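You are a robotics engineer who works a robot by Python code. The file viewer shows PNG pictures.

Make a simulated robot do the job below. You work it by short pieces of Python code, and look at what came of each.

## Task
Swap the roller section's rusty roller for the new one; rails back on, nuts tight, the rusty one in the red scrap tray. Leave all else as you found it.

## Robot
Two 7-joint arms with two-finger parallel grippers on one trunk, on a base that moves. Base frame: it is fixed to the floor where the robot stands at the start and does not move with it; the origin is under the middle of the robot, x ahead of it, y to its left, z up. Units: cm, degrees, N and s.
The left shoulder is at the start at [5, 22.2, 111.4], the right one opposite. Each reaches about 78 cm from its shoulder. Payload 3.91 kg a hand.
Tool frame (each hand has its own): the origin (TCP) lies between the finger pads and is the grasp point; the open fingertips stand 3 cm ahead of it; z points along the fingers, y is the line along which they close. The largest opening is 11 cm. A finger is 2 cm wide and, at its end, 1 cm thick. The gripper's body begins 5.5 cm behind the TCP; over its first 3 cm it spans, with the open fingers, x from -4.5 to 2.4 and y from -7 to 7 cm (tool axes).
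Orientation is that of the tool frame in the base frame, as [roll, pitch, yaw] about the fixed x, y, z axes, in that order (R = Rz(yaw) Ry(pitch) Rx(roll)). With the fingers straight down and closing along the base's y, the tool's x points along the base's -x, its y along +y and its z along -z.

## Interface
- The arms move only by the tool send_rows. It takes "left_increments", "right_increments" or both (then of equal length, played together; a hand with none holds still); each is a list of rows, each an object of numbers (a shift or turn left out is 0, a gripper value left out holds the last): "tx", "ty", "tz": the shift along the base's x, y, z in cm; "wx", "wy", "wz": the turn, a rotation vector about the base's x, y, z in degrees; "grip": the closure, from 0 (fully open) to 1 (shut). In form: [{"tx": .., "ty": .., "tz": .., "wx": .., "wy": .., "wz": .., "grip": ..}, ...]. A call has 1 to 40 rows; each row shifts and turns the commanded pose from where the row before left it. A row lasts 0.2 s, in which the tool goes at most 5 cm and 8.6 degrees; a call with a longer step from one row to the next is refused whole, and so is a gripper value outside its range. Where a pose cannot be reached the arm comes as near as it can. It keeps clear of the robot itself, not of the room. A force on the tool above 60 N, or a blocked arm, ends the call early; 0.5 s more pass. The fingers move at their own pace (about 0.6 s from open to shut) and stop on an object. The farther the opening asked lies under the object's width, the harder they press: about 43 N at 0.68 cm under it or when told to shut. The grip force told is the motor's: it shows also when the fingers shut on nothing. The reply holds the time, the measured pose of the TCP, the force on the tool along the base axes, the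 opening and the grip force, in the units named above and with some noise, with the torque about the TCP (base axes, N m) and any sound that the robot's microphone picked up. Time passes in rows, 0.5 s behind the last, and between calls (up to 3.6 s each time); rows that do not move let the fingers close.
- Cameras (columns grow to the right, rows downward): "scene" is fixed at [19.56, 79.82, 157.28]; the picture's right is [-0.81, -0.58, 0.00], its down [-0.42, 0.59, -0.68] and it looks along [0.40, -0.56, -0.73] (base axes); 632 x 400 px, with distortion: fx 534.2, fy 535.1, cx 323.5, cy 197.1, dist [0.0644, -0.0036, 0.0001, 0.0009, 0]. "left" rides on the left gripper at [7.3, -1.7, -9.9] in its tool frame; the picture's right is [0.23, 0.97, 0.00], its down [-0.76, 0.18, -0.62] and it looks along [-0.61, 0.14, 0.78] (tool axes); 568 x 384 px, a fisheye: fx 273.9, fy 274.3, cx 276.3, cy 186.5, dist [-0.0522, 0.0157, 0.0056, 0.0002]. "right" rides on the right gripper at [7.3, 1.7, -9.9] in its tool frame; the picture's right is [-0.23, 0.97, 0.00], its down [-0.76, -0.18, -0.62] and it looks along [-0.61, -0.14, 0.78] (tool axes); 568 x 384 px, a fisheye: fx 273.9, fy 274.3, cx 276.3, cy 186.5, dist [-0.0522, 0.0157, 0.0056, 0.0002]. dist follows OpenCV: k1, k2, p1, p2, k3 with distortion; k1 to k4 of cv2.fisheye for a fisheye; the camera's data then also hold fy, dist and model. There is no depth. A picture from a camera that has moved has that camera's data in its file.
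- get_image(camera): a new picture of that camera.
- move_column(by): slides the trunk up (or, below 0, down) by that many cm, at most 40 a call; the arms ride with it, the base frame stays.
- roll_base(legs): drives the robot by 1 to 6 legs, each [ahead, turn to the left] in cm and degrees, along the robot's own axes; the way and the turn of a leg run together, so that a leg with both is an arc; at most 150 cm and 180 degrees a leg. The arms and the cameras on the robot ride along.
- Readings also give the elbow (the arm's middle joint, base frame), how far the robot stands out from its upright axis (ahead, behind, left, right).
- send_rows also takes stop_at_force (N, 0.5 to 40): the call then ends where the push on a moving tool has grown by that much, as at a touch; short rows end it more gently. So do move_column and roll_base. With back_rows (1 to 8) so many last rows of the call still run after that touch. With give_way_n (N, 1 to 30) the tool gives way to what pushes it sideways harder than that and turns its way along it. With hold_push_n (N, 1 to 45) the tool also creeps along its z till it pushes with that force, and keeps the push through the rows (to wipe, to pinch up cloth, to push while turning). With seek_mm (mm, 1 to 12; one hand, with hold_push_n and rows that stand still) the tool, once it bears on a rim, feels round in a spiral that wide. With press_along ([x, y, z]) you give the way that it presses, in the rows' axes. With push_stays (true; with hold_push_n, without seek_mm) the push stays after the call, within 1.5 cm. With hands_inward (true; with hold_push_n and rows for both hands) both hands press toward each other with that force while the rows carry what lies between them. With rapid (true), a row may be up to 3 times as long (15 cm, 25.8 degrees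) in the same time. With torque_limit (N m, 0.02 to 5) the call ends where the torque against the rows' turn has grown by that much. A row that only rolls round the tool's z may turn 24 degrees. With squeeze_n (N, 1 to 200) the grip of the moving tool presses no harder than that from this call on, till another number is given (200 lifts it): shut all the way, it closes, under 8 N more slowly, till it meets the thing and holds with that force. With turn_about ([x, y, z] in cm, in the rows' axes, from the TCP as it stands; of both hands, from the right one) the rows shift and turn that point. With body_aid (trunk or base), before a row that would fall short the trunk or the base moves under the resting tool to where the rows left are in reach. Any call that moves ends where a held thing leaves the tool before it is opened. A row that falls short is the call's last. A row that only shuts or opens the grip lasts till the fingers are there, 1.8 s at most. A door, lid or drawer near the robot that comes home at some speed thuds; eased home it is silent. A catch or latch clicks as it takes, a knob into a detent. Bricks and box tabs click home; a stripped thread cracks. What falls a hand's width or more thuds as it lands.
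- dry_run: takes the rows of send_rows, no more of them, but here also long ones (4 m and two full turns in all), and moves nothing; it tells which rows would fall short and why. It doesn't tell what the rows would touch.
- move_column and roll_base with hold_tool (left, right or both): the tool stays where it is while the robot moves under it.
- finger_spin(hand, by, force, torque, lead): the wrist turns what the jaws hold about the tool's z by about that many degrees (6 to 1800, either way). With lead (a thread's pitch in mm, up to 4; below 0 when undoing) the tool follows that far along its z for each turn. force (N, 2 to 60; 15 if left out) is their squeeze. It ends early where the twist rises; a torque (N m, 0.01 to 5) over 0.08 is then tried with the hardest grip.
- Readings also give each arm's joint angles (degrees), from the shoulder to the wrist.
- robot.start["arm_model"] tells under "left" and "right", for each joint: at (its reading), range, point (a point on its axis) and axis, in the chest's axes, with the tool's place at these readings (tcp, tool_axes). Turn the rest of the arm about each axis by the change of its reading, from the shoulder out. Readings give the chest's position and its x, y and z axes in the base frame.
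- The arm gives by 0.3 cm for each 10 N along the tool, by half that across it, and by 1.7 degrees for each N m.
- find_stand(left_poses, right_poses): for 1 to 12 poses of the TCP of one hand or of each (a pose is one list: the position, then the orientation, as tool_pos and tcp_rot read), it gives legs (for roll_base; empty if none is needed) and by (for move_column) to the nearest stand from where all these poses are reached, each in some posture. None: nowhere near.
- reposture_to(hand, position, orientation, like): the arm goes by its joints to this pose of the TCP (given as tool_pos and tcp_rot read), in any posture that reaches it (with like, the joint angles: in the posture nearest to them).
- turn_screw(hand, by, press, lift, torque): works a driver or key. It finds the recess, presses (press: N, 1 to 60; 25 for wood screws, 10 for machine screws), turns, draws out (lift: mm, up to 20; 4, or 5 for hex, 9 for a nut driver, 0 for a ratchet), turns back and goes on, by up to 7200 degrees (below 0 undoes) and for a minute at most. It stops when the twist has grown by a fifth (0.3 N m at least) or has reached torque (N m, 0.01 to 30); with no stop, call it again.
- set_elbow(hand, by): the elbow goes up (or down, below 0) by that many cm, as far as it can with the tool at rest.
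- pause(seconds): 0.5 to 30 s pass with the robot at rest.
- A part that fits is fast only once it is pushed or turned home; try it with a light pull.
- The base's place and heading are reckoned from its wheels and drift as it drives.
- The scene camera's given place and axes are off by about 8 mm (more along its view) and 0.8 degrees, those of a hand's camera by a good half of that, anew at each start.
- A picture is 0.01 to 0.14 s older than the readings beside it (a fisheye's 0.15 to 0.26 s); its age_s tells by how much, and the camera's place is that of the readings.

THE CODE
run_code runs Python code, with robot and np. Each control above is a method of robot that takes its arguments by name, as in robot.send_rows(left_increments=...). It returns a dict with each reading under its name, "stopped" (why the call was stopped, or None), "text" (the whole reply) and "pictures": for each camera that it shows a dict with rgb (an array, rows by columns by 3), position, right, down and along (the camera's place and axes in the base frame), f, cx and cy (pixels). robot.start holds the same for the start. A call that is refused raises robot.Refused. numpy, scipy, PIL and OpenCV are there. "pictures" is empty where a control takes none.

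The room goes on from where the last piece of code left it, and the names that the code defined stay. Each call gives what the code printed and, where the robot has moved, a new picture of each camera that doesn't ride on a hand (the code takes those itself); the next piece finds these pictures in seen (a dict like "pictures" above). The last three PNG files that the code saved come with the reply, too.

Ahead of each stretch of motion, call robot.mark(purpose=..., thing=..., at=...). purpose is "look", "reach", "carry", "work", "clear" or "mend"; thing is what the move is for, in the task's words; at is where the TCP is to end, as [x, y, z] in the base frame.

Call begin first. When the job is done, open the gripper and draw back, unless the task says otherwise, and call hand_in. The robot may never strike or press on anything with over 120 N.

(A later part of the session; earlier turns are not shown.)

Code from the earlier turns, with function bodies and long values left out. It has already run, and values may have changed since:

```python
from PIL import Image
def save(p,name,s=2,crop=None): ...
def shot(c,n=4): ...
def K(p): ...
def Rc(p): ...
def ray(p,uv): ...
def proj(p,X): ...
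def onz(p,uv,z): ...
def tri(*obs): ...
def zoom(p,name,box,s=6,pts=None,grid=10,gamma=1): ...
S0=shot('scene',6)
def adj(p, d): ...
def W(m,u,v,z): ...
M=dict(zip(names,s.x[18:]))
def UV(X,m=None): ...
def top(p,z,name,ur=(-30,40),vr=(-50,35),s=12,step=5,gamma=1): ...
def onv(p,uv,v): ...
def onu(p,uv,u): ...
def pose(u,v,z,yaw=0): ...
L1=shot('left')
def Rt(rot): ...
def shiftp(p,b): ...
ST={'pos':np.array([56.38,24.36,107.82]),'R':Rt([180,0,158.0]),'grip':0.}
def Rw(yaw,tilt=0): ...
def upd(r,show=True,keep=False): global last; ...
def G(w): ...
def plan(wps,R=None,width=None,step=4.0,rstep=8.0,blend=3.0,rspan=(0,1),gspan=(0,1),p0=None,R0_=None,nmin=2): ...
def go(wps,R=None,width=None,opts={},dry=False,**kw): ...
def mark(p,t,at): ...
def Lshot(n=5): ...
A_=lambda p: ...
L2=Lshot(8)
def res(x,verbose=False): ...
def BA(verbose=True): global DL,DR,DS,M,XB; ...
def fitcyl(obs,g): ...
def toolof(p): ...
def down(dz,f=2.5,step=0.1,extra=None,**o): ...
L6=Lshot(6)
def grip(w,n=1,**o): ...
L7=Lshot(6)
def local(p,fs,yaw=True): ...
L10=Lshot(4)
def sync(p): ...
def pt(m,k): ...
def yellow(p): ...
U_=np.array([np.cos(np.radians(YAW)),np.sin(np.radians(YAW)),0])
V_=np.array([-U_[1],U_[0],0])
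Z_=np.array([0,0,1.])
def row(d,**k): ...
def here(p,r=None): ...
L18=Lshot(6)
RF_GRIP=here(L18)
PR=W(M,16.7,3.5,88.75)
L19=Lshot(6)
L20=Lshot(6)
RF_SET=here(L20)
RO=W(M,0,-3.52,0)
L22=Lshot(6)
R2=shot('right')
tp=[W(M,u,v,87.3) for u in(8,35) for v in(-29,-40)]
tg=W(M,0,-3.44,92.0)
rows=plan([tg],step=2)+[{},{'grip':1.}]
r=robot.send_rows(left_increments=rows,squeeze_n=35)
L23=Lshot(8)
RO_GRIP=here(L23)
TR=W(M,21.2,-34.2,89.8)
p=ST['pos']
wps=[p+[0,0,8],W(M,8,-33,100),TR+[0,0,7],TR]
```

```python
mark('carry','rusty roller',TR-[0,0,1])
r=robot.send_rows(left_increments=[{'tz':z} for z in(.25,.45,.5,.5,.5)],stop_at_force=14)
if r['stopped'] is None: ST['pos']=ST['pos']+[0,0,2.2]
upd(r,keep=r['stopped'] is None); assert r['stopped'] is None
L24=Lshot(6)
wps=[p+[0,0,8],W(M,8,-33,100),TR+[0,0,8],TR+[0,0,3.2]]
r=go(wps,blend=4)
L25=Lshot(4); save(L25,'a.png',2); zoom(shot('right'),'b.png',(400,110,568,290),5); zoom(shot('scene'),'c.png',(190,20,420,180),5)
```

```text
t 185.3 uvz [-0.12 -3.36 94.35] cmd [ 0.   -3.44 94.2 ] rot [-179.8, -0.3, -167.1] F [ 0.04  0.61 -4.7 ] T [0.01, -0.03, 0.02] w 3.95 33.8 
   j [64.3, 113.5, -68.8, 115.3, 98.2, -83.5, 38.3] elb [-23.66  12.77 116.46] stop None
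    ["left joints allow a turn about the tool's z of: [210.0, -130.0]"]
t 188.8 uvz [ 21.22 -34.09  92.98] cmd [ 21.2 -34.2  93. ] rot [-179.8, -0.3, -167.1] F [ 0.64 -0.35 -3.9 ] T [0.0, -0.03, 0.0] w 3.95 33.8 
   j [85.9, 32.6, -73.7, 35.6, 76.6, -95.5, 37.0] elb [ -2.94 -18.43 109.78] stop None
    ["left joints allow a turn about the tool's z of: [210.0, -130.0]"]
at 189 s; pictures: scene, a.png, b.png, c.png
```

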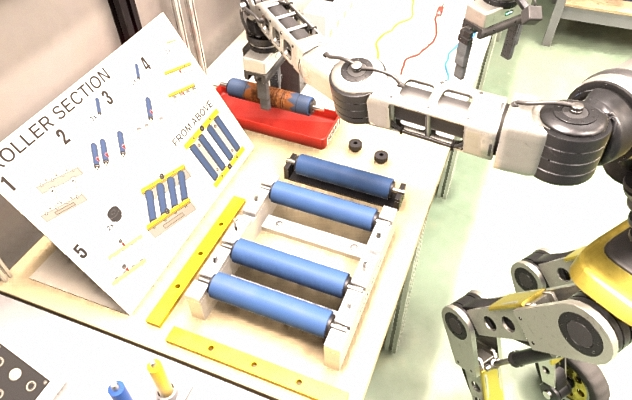

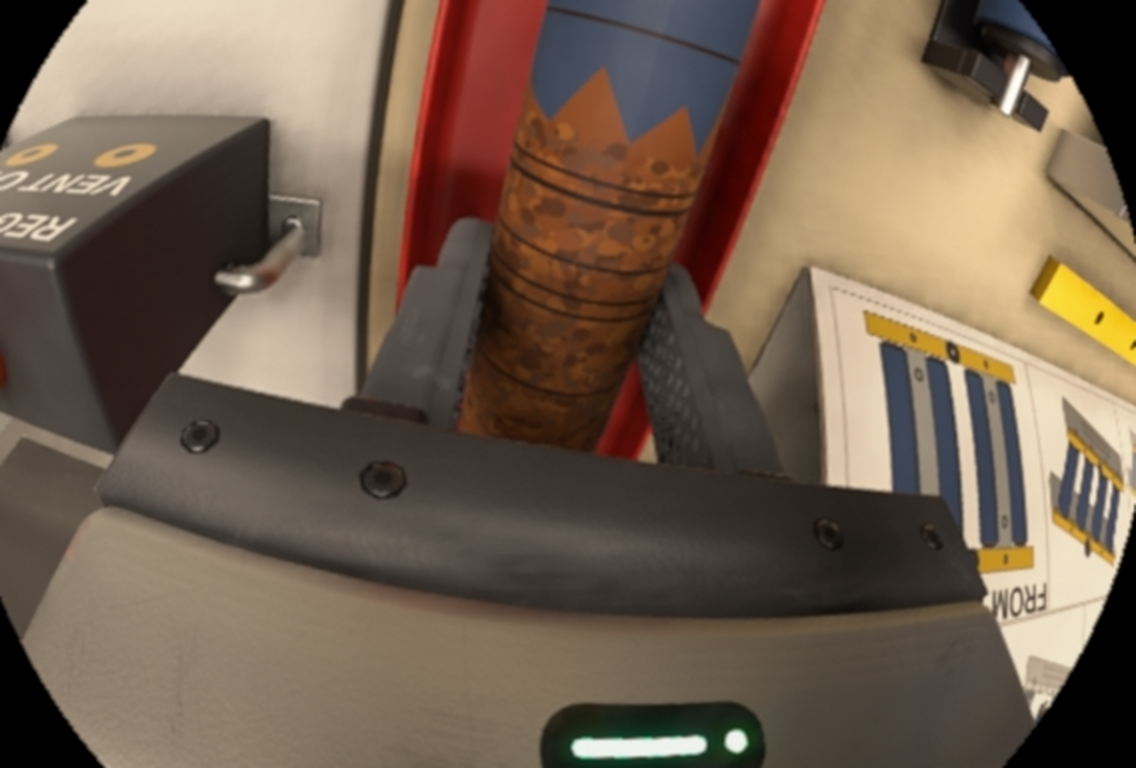

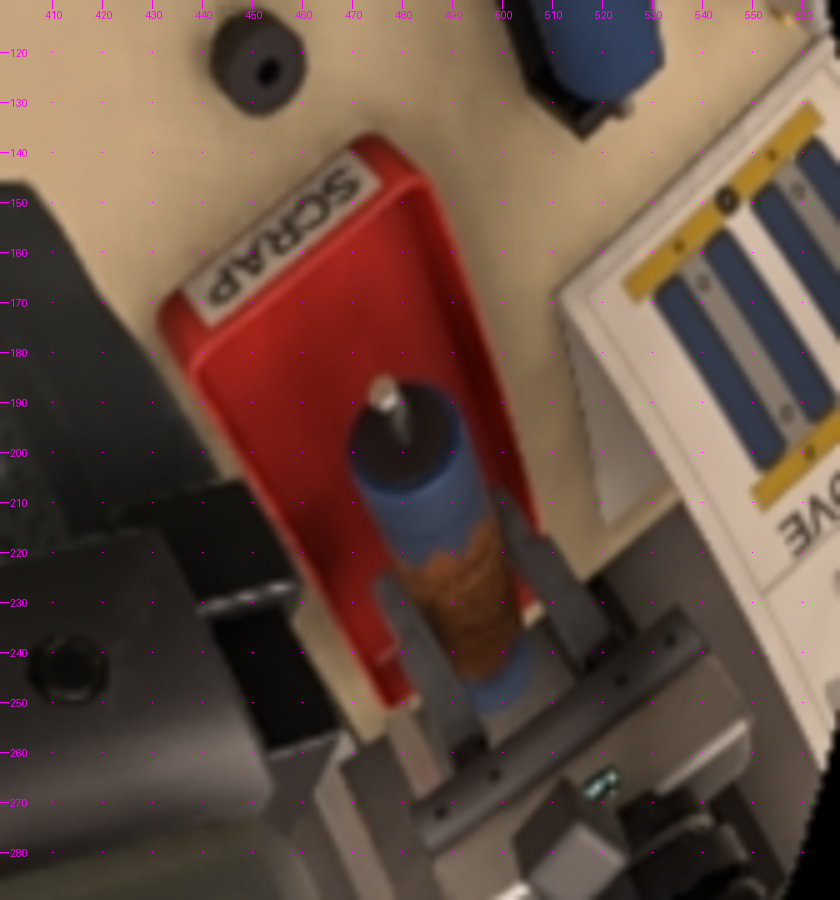

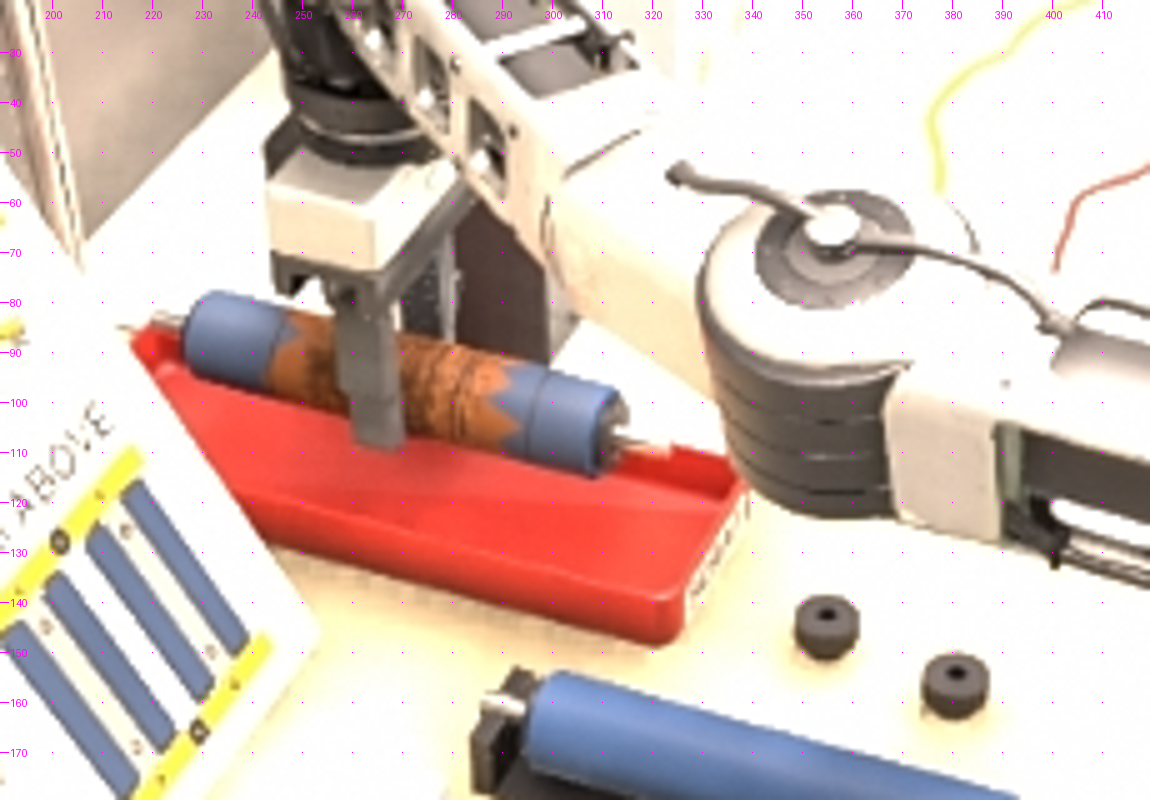

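```python
lv=UV(tri((adj(S0,DS),(281,74)),(A_(L25),(110,139)))[0]); print('lever',lv, 'axle ends',onv(adj(S0,DS),(323,109),-34.15),onv(adj(S0,DS),(220,83),-34.15))
assert lv[1]<-42.5 or lv[2]<93.5
r=go([W(M,21.4,-34.2,89.75)],step=1.6)
r=down(1.6,3.5)
L26=Lshot(4); save(L26,'a.png',2); zoom(shot('right'),'b.png',(400,110,568,290),5)
```

```text
lever [ 23.67 -44.78  89.32] axle ends [  9.32 -34.15  91.22] [ 33.02 -34.15  91.38]
t 189.9 uvz [ 21.49 -34.18  89.68] cmd [ 21.4  -34.2   89.75] rot [-179.8, -0.4, -167.1] F [ 0.   0.  -4.1] T [-0.02, 0.02, 0.01] w 3.95 34.2 
   j [82.8, 31.2, -73.3, 32.7, 75.9, -91.9, 35.4] elb [ -2.87 -18.87 108.24] stop None
    ["left joints allow a turn about the tool's z of: [200.0, -130.0]"]
t 192.6 uvz [ 21.49 -34.21  89.06] cmd [ 21.49 -34.21  89.06] rot [-179.8, -0.3, -167.1] F [-0.27  0.17 -2.3 ] T [-0.01, -0.05, -0.02] w 3.95 33.6 
   j [81.9, 31.4, -73.0, 33.2, 75.8, -91.2, 35.6] elb [ -2.95 -19.04 108.16] stop stopped in row 11 (left hand): the force on the tool changed by as much as was asked; the commanded pose now lies on the row's line, as far along as the tool got
    ["left joints allow a turn about the tool's z of: [200.0, -130.0]", "stopped in row 11 (left hand): the force on the tool changed by as much as was asked; the commanded pose now lies on the row's line, as far along as the tool got"]
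at 193 s; pictures: scene, a.png, b.png
```

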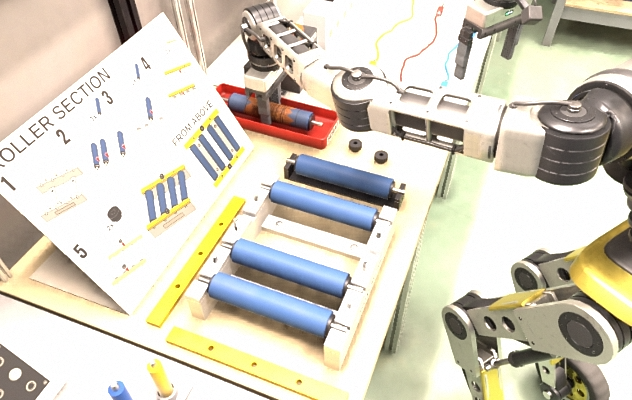

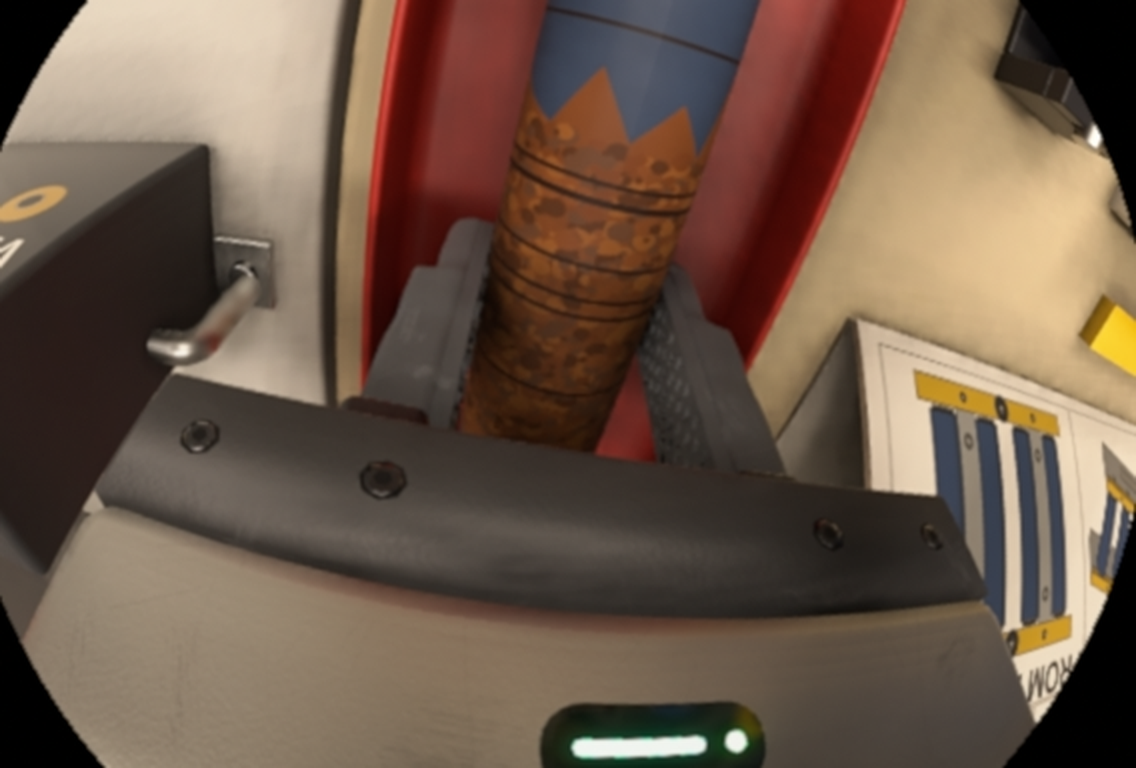

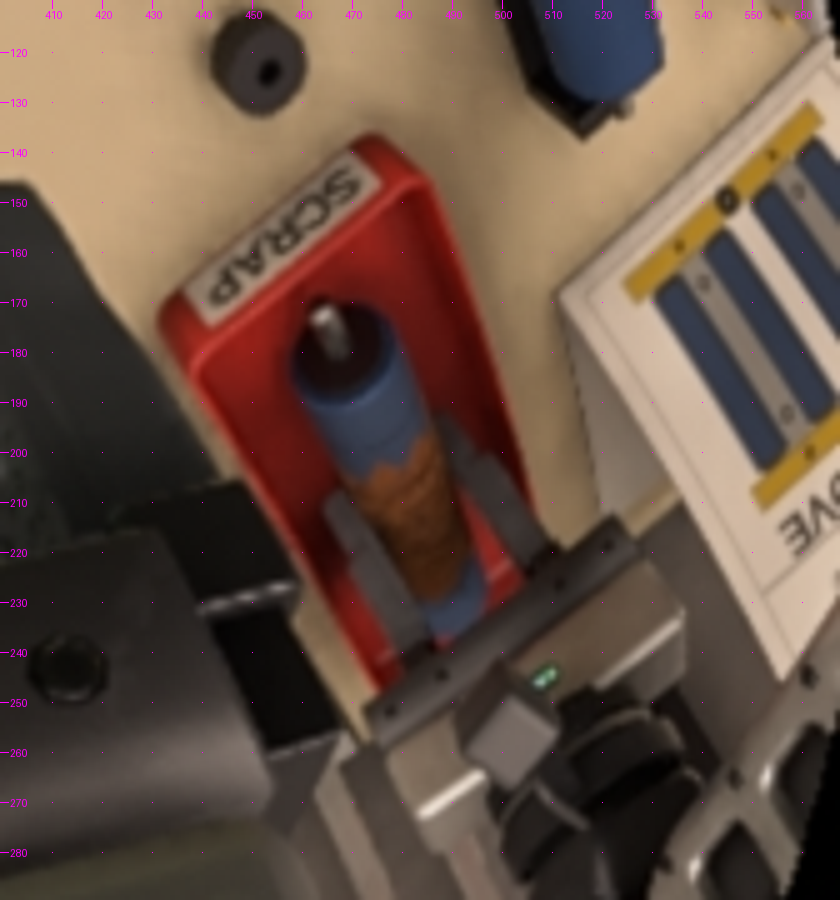

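```python
def roller_pts(x,n=24):
    u0,v0,z0,yw=x[:4]; a=np.radians(yw); o=[]
    th=np.linspace(0,2*np.pi,n,endpoint=False)
    for s,rr in((9.15,2),(-9.15,2),(11.85,.47),(-11.85,.47)):
        for t in th[::1 if rr>1 else 3]: o.append(W(M,u0+s*np.cos(a)-rr*np.cos(t)*np.sin(a),v0+s*np.sin(a)+rr*np.cos(t)*np.cos(a),z0+rr*np.sin(t)))
    return np.array(o)
far=tri((A_(L1),(267.5,164)),(A_(L2),(76.8,61.5)),(A_(L25),(503,55.5))); near=tri((A_(L7),(70.5,126)),(A_(L10),(502,85)),(A_(L6),(553,99)))
print(UV(far[0]),far[1],UV(near[0]),near[1])
c=(UV(far[0])+UV(near[0]))/2; d=UV(far[0])-UV(near[0]); x=[c[0],c[1],c[2],np.degrees(np.arctan2(d[1],d[0]))]; print(x)
def mosaic(items,name,s=6,cols=3):
    ims=[]
    for p,box,pts in items:
        zoom(p,'/tmp/t.jpg',box,s,pts=pts,gamma=.7); ims.append(Image.open('/tmp/t.jpg').copy())
    w=max(i.width for i in ims);h=max(i.height for i in ims)
    o=Image.new('RGB',(w*cols,h*((len(ims)+cols-1)//cols)))
    for k,i in enumerate(ims): o.paste(i,((k%cols)*w,(k//cols)*h))
    o.save(name)
BX=[(L1,(215,100,295,180)),(L2,(40,5,120,85)),(L25,(460,0,540,80)),(L7,(45,105,125,185)),(L10,(440,75,520,155)),(L6,(488,75,568,155))]
mosaic([(p,b,proj(A_(p),roller_pts(x))) for p,b in BX],'a.png')
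```

```text
[ 11.72 -21.02  87.9 ] [0.2, 0.18, 0.14] [-11.93 -20.94  87.64] [0.02, 0.06, 0.06]
[np.float64(-0.10082659262295657), np.float64(-20.97589762183462), np.float64(87.77000000000001), np.float64(-0.1945257852371347)]
at 193 s; pictures: a.png
```

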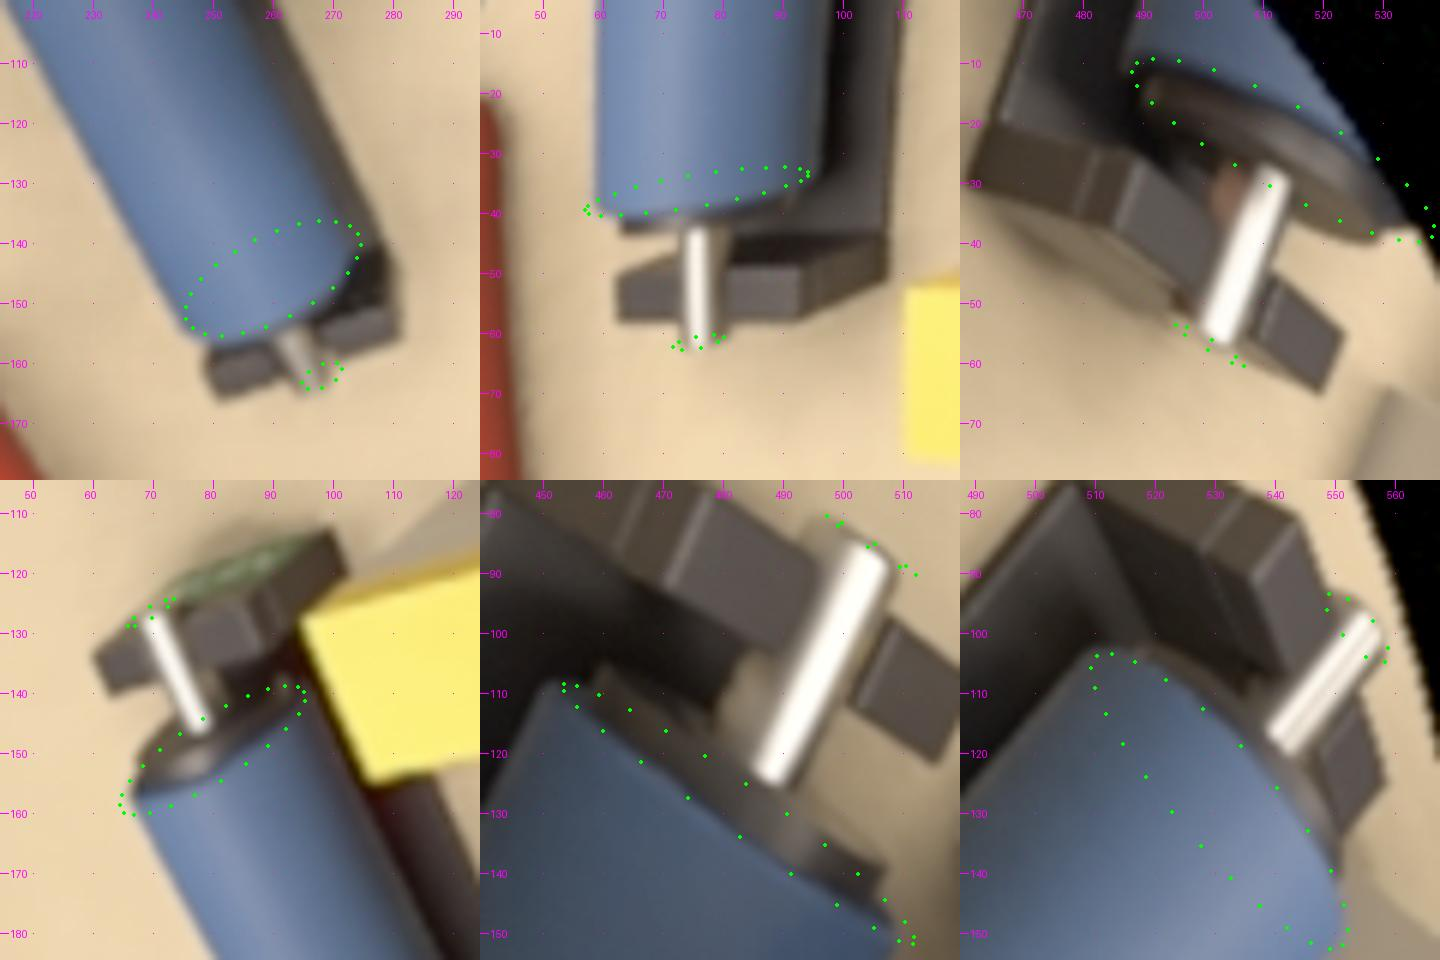

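```python
ST['pos']=here(L26); ST['R']=Rw(0)
mark('clear','rusty roller',ST['pos']+[0,0,8])
grip(5.6)
NR=W(M,-0.02,-20.97,89.73)
mark('reach','new roller',NR)
r=go([ST['pos']+[0,0,9],NR+[0,0,9.5],NR+[0,0,5.85]],width=5.9,gspan=(.4,1))
L27=Lshot(6); print(toolof(L27)[0],ST['pos'])
zoom(L27,'a.png',(100,0,460,250),4,pts=proj(A_(L27),np.vstack([roller_pts(x),[W(M,u,x[1]+dv,x[2]) for u in(-6,-3,0,3,6) for dv in(-2,2)]])),gamma=.8)
zoom(L22,'b.png',(200,150,340,250),6,pts=proj(A_(L22),roller_pts([0,-3.44,90.1,0])),gamma=.8)
zoom(L27,'c.png',(200,150,340,250),6,pts=proj(A_(L27),roller_pts(x)),gamma=.8)
```

```text
t 193.2 uvz [ 21.52 -34.2   89.08] cmd [ 21.44 -34.24  89.01] rot [-179.8, -0.3, -167.1] F [-0.56 -0.18 -0.6 ] T [0.01, 0.0, 0.0] w 5.68 0.0 
   j [81.9, 31.4, -73.0, 33.0, 75.7, -91.2, 35.5] elb [ -2.95 -19.04 108.16] stop None
    ["left joints allow a turn about the tool's z of: [200.0, -130.0]"]
t 195.9 uvz [  0.05 -20.74  95.52] cmd [ -0.02 -20.97  95.58] rot [-179.9, 0.0, -166.9] F [ 0.49 -0.53  0.4 ] T [-0.04, -0.01, 0.03] w 5.93 0.1 
   j [73.0, 82.5, -64.6, 118.9, 92.3, -98.5, 71.2] elb [-10.91   5.63 110.34] stop None
    ["left joints allow a turn about the tool's z of: [240.0, -100.0]"]
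[57.55 18.29 95.49] [57.54 18.16 95.58]
at 196 s; pictures: scene, a.png, b.png, c.png
```

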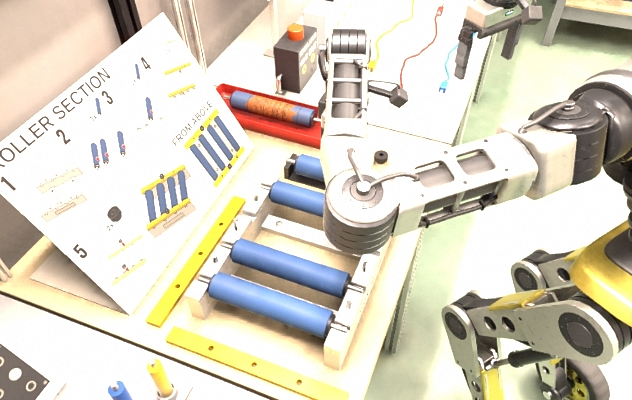

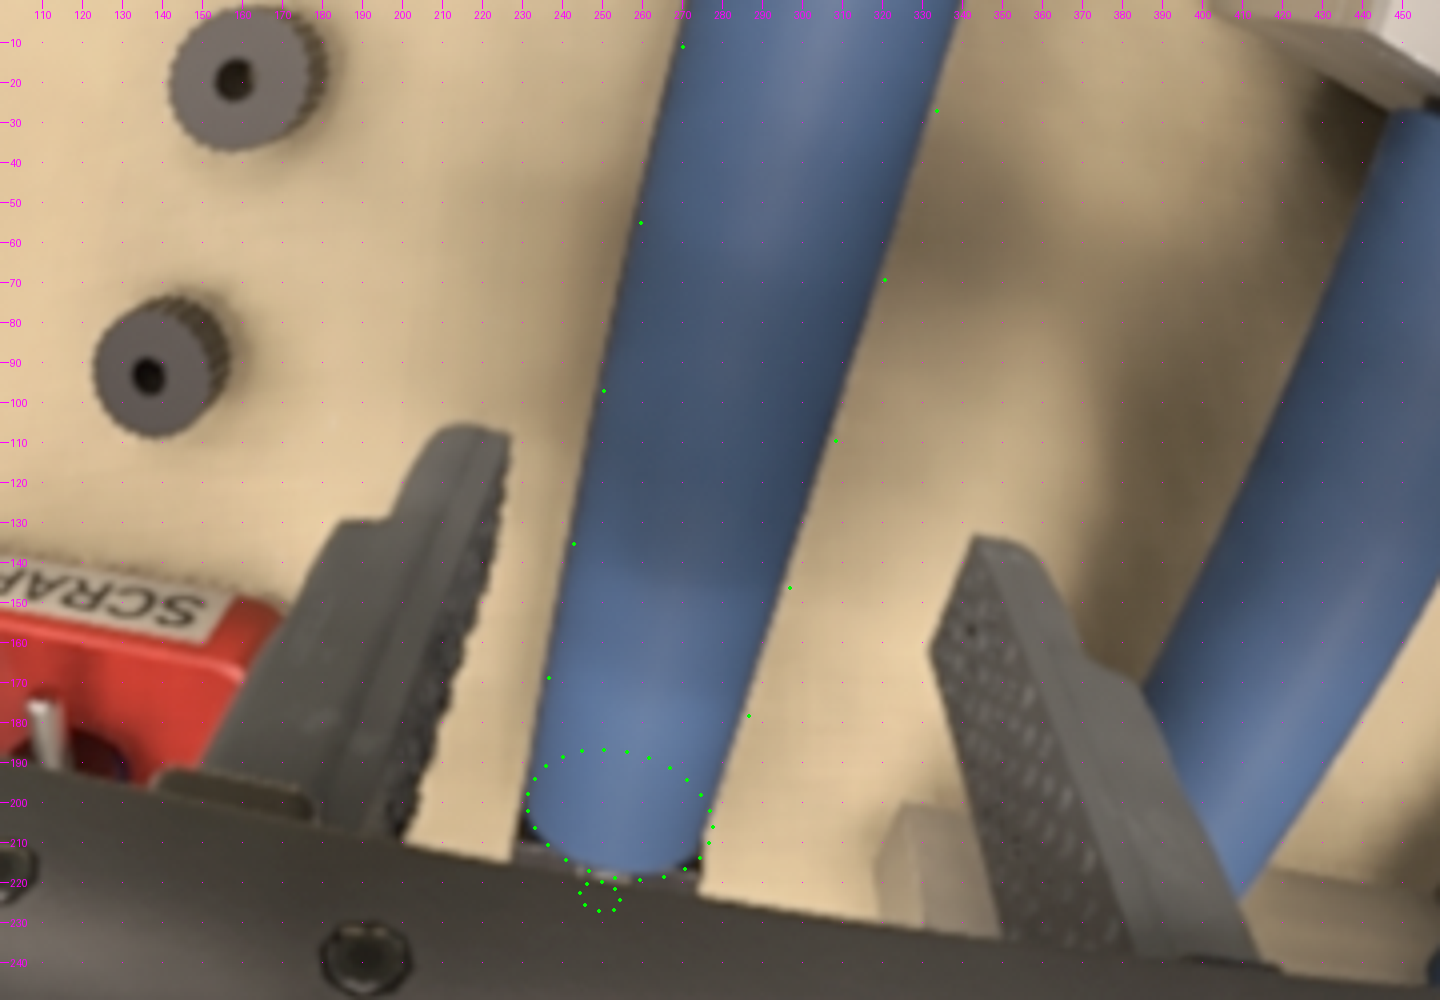

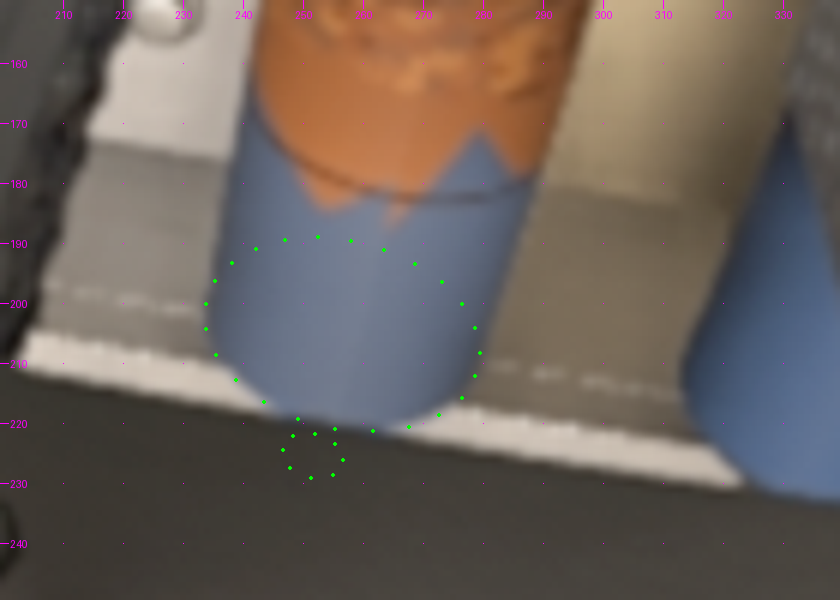

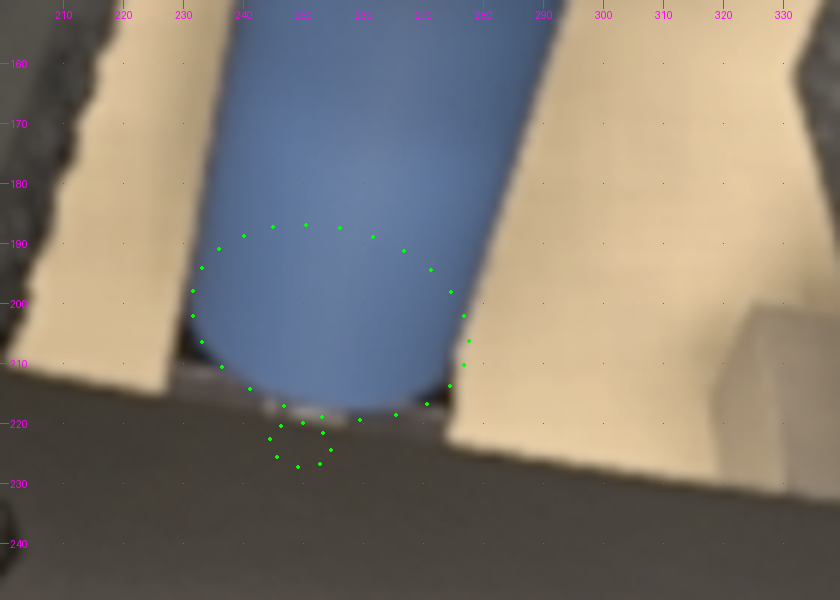

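```python
from scipy.ndimage import map_coordinates
def samp(p,X):
    uv=proj(p,X); a=p['rgb'].astype(float)
    return np.array([map_coordinates(a[...,c],[uv[:,1],uv[:,0]],order=1,mode='nearest') for c in range(3)]).T
def ends(p,v0,z0,phis,sides=(-1,1)):
    out=[]
    for sg in sides:
        e=[]
        for ph in np.radians(phis):
            us=sg*np.arange(8.2,10.0,.02); c=samp(p,np.array([W(M,u,v0+2*np.sin(ph),z0+2*np.cos(ph)) for u in us]))
            b=c[:,2]-c[:,0]; h=(b[:10].mean()+max(b.min(),-10))/2; e.append(us[np.argmax(b<h)])
        out.append(np.mean(e))
    return np.array(out)
Sa=adj(S0,DS)
for v0,z0 in((10.55,90.1),(3.52,90.1),(-3.48,90.1),(-10.55,90.1),(-21,87.77),(-21,87.5)):
    e=ends(Sa,v0,z0,[5,15,25,35,45]); print(v0,z0,e,e.mean().round(2))
print('L2',[ends(A_(L2),v0,z0,ph,(1,)) for v0,z0,ph in((10.55,90.1,[-40,-30,-20]),(3.52,90.1,[-25,-15,-5]),(-3.48,90.1,[-5,5,15]),(-10.55,90.1,[15,25,35]),(-21,87.77,[30,40,50]))])
print('L7',[ends(A_(L7),v0,z0,ph,(-1,)) for v0,z0,ph in((10.55,90.1,[-40,-30,-20]),(-10.55,90.1,[15,25,35]),(-21,87.77,[30,40,50]),(-21,87.5,[30,40,50]))])
print('L10',[ends(A_(L10),v0,z0,ph,(-1,)) for v0,z0,ph in((-21,87.77,[-30,-40,-50]),(-21,87.5,[-30,-40,-50]))])
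print('L1',[ends(A_(L1),v0,z0,ph,(1,)) for v0,z0,ph in((-10.55,90.1,[-10,0,10]),(-21,87.77,[10,20,30]),(-21,87.5,[10,20,30]))])
print('cyl',fitcyl([(A_(L2),(58.8,30)),(A_(L2),(96,25)),(A_(L7),(68.5,163)),(A_(L10),(445,119)),(A_(L10),(506,155)),(A_(L27),(248.3,97)),(A_(L27),(307.5,110)),(A_(L6),(551.5,150))],[-21,87.7,2]))
```

```text
10.55 90.1 [-9.22  9.2 ] -0.01
3.52 90.1 [-9.25  9.19] -0.03
-3.48 90.1 [-9.33  9.17] -0.08
-10.55 90.1 [-9.26  9.14] -0.06
-21 87.77 [-9.34  9.07] -0.14
-21 87.5 [-9.3   9.17] -0.07
L2 [array([9.18]), array([9.19]), array([9.23]), array([9.17]), array([9.12])]
L7 [array([-9.31]), array([-9.37]), array([-9.47]), array([-9.4])]
L10 [array([-9.32]), array([-9.29])]
L1 [array([9.29]), array([9.11]), array([9.24])]
cyl (array([-20.99,  87.56,   2.02]), array([-0.07, -0.01, -0.08, -0.02, -0.  ,  0.12, -0.05,  0.12]))
at 196 s; pictures: none, as the robot has not moved
```

```python
ST['pos']=here(L27); ST['R']=Rw(0); tg=W(M,-0.03,-21.0,89.56)
rows=plan([tg],step=2)+[{},{'grip':1.}]
r=robot.send_rows(left_increments=rows,squeeze_n=35); ST['pos']=tg; upd(r,keep=True)
L28=Lshot(8); NR_GRIP=here(L28); print(UV(toolof(L28)[0]),UV(NR_GRIP))
zoom(L28,'a.png',(40,0,540,260),3,pts=proj(A_(L23),[W(M,u,-3.44+dv,90.2) for u in(-6,-3,0,3,6,9.2,12) for dv in(-2,0,2)]),gamma=.8)
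```

```text
t 198.2 uvz [ -0.09 -21.    89.58] cmd [ -0.03 -21.    89.56] rot [-179.9, -0.1, -167.0] F [-0.62  0.86 -0.1 ] T [0.01, 0.03, 0.03] w 3.91 34.8 
   j [65.7, 82.5, -68.9, 119.3, 86.0, -88.9, 71.3] elb [-11.13   5.43 109.19] stop None
    ["left joints allow a turn about the tool's z of: [240.0, -100.0]"]
[ -0.08 -21.07  89.55] [ -0.08 -21.03  89.56]
at 198 s; pictures: scene, a.png
```

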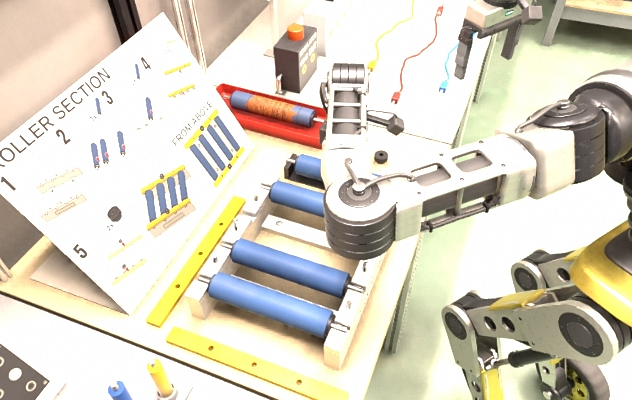

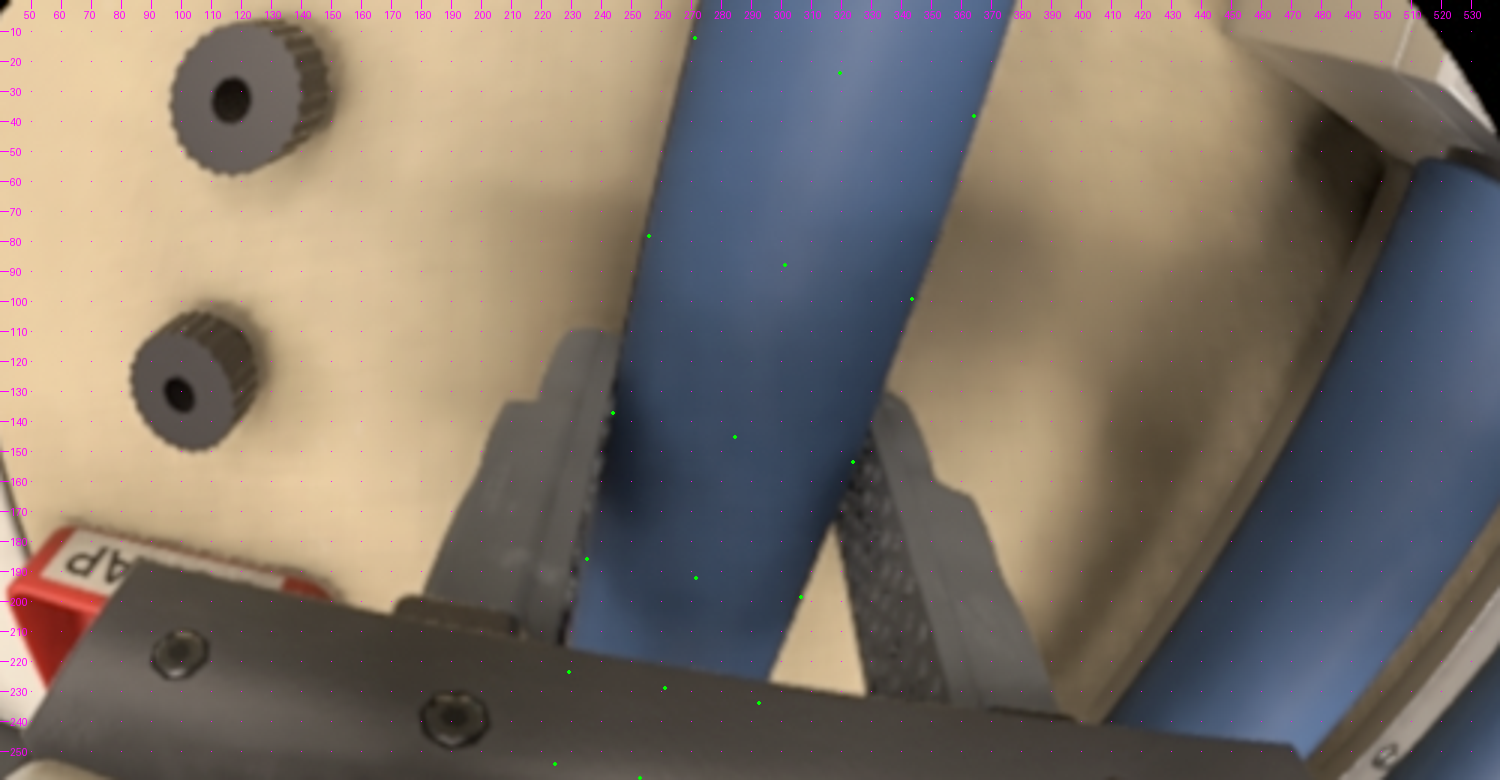

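```python
tg=W(M,-0.05,-3.47,92.05)
mark('carry','new roller',tg)
ST['pos']=NR_GRIP.copy(); p=ST['pos']
r=go([np.r_[p[:2],99.5],np.r_[tg[:2],99.5],np.r_[tg[:2],95.0]],step=3,blend=3.5)
L29=Lshot(8); print(UV(toolof(L29)[0])); S3=shot('scene',6); S3a=adj(S3,DS)
e=ends(S3a,-3.47,93.03,[5,15,25,35,45]); print(e,e.mean())
zoom(S3,'a.png',(220,170,400,290),8,pts=proj(S3a,roller_pts([-.05,-3.47,93.03,0],12)),gamma=1.5)
zoom(L29,'b.png',(40,0,540,260),3,gamma=.8); zoom(L24,'c.png',(40,0,540,260),3,gamma=.8)
print([ends(A_(q),3.52,90.1,[-40,-30,-20,-10,0,10],(-1,)) for q in(L23,L24,L29)])
```

```text
t 201.1 uvz [ 0.02 -3.61 95.1 ] cmd [-0.05 -3.47 95.  ] rot [-179.9, -0.3, -166.9] F [ 0.07 -0.12 -4.8 ] T [0.0, 0.04, 0.04] w 3.91 35.1 
   j [76.6, 112.0, -75.0, 115.6, 95.7, -90.2, 39.3] elb [-23.65  13.29 113.94] stop None
    ["left joints allow a turn about the tool's z of: [210.0, -130.0]"]
[-0.07 -3.67 95.23]
[-9.    9.21] 0.10799999999999876
[array([-9.13]), array([-9.29]), array([-9.28])]
at 201 s; pictures: scene, a.png, b.png, c.png
```

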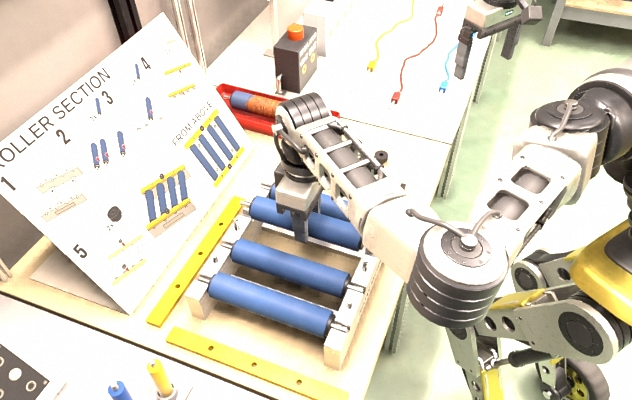

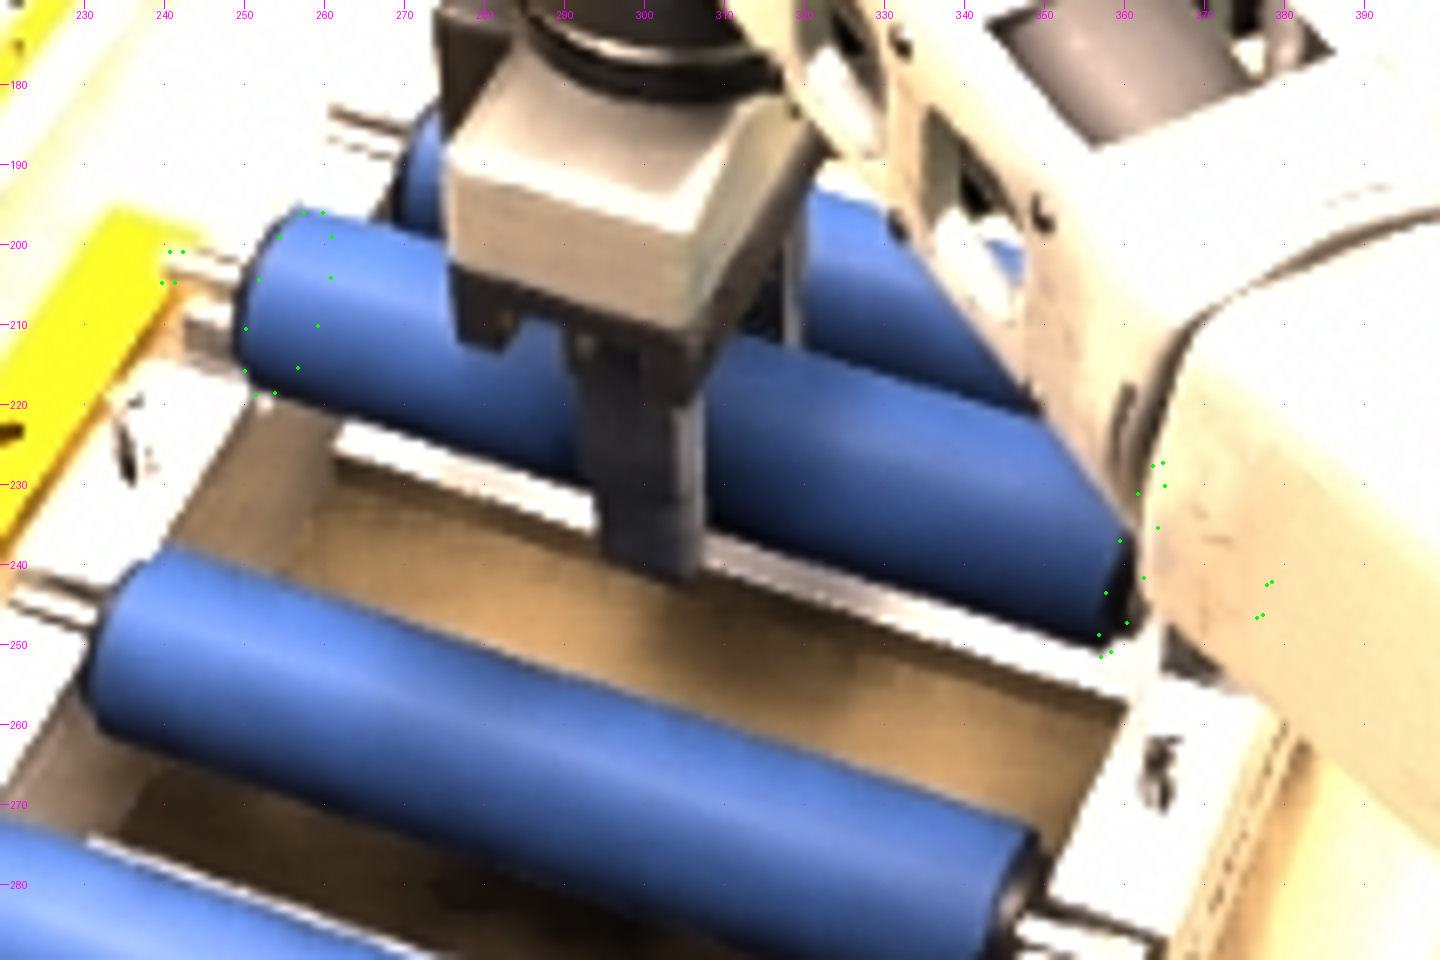

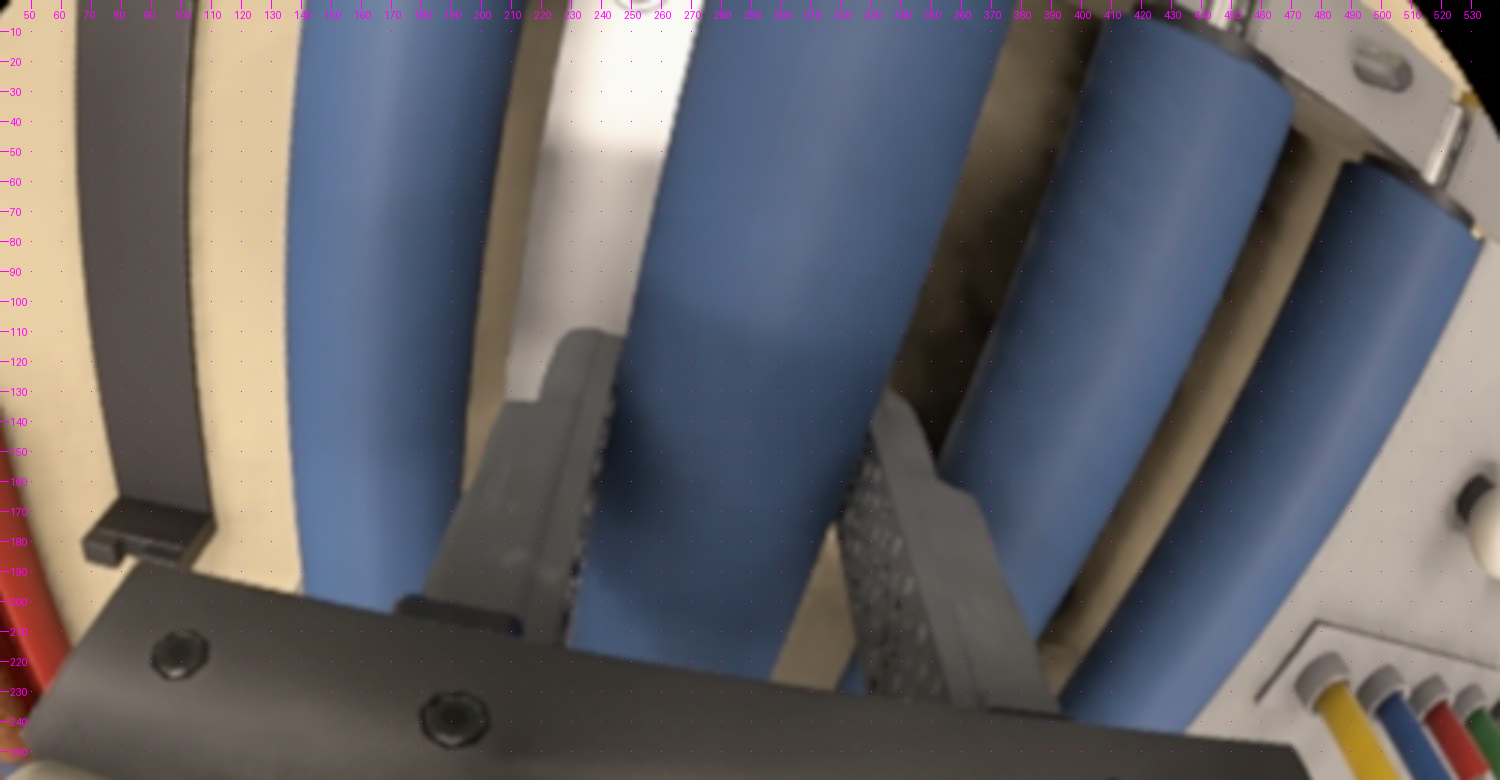

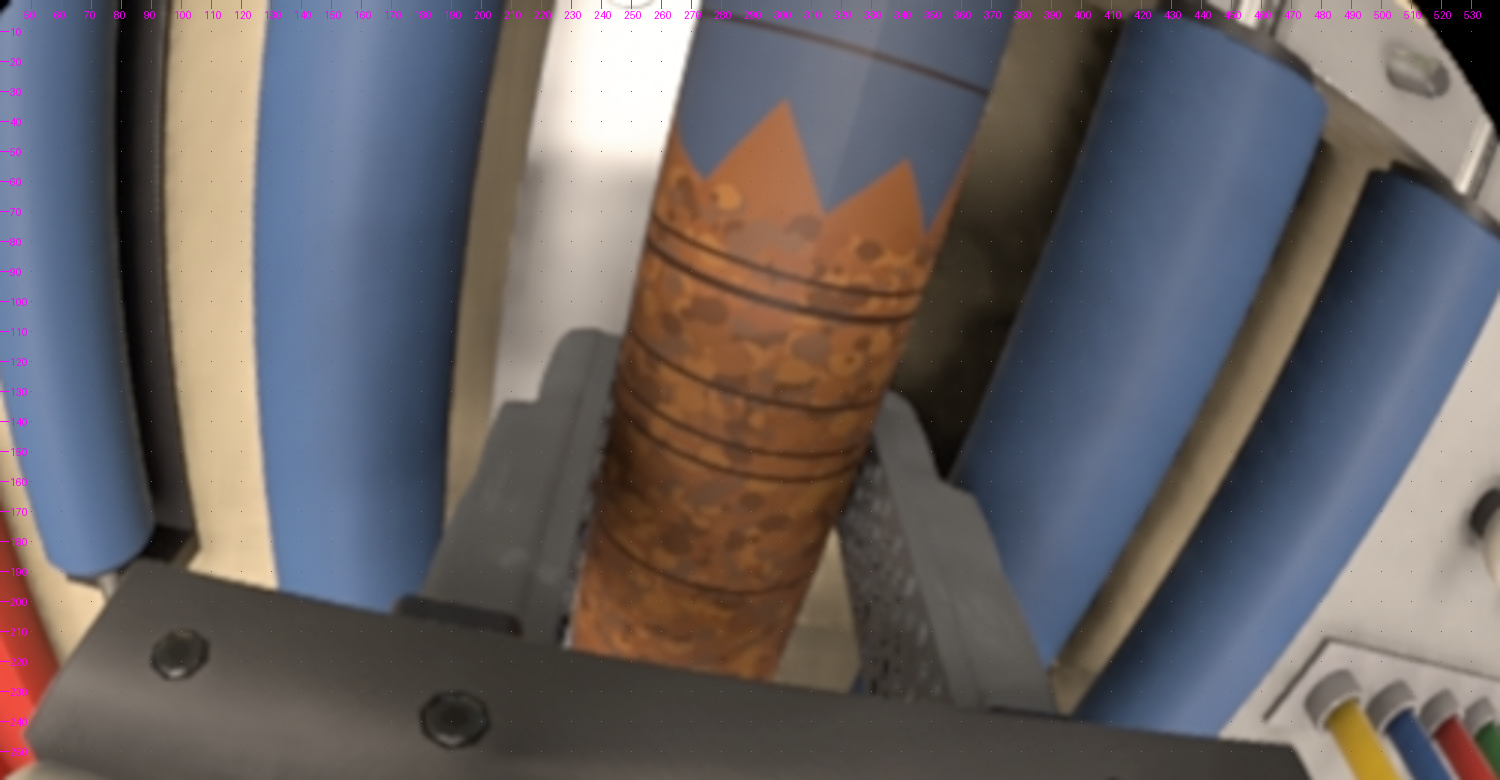

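```python
def edgev(p,v0,z0,side,us):
    c=UV(p['position']); out=[]
    for u in us:
        dv=np.arange(-.5,.5,.01); X=[]
        for d in dv:
            q=np.array([v0+d-c[1],z0-c[2]]); L=np.linalg.norm(q); al=np.arcsin(2/L); a=np.arctan2(q[0],-q[1])+side*al; t=L*np.cos(al)
            X.append(W(M,u,c[1]+t*np.sin(a),c[2]-t*np.cos(a)))
        s=samp(p,np.array(X))[:,0]; from scipy.ndimage import gaussian_filter1d as gf
        g=gf(s,4,order=1)*side; out.append(v0+dv[np.argmax(g)])
    return np.array(out)
for n,q,zh in(('L23',L23,90.1),('L24',L24,92.35),('L29',L29,93.2)):
    p=A_(q); us=[-6,-4,-2,0,2]
    a,b=edgev(p,-10.55,90.1,-1,us),edgev(p,3.52,90.1,1,us); a2=edgev(p,-10.55,90.1,1,us); b2=edgev(p,3.52,90.1,-1,us)
    print(n,'tool',UV(toolof(q)[0]),'\n mid',(a+b)/2,(a2+b2)/2,'\n held',edgev(p,-3.5,zh,-1,[-6,-4,-2]),edgev(p,-3.5,zh,1,[-6,-4,-2,2,3,4]))
```

```text
L23 tool [ 0.12 -3.48 92.06] 
 mid [-3.46 -3.46 -3.46 -3.47 -3.48] [-3.46 -3.48 -3.47 -3.44 -3.71] 
 held [-3.47 -3.48 -3.51] [-3.41 -3.36 -3.37 -3.43 -3.43 -3.42]
L24 tool [ 0.03 -3.5  94.34] 
 mid [-3.45 -3.45 -3.46 -3.46 -3.46] [-3.82 -3.49 -3.49 -3.48 -3.69] 
 held [-3.51 -3.53 -3.53] [-3.42 -3.22 -3.75 -3.44 -3.44 -3.42]
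L29 tool [-0.07 -3.67 95.23] 
 mid [-3.42 -3.46 -3.47 -3.52 -3.44] [-3.78 -3.54 -3.55 -3.54 -3.55] 
 held [-3.65 -3.66 -3.66] [-3.61 -3.69 -3.67 -3.63 -3.64 -3.63]
at 201 s; pictures: none, as the robot has not moved
```

```python
d=0.16*V_-0.03*U_
rows=[row(d-.3*Z_)]+[{'tz':-.25}]*8+[{'tz':-.12}]*11
r=robot.send_rows(left_increments=rows,stop_at_force=4.5); upd(r)
L30=Lshot(6); print(UV(toolof(L30)[0])); S4=shot('scene',6); S4a=adj(S4,DS)
print(ends(S4a,-3.47,90.1,[5,15,25,35,45]))
zoom(S4,'a.png',(220,170,400,290),8,pts=proj(S4a,roller_pts([-.05,-3.47,90.1,0],12)),gamma=1.5)
zoom(L30,'b.png',(40,0,540,260),3,gamma=.8)
```

```text
t 204.9 uvz [ 0.2  -3.44 92.17] cmd [ 0.2  -3.44 92.17] rot [-179.9, -0.2, -166.9] F [-0.57 -0.69 -2.9 ] T [-0.01, -0.14, -0.04] w 3.91 34.6 
   j [74.5, 112.1, -79.4, 115.8, 93.7, -84.1, 39.1] elb [-23.63  13.33 114.27] stop stopped in row 17 (left hand): the force on the tool changed by as much as was asked; the commanded pose now lies on the row's line, as far along as the tool got
    ["left joints allow a turn about the tool's z of: [210.0, -130.0]", "stopped in row 17 (left hand): the force on the tool changed by as much as was asked; the commanded pose now lies on the row's line, as far along as the tool got"]
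[-0.06 -3.51 92.25]
[-9.21  9.24]
at 205 s; pictures: scene, a.png, b.png
```

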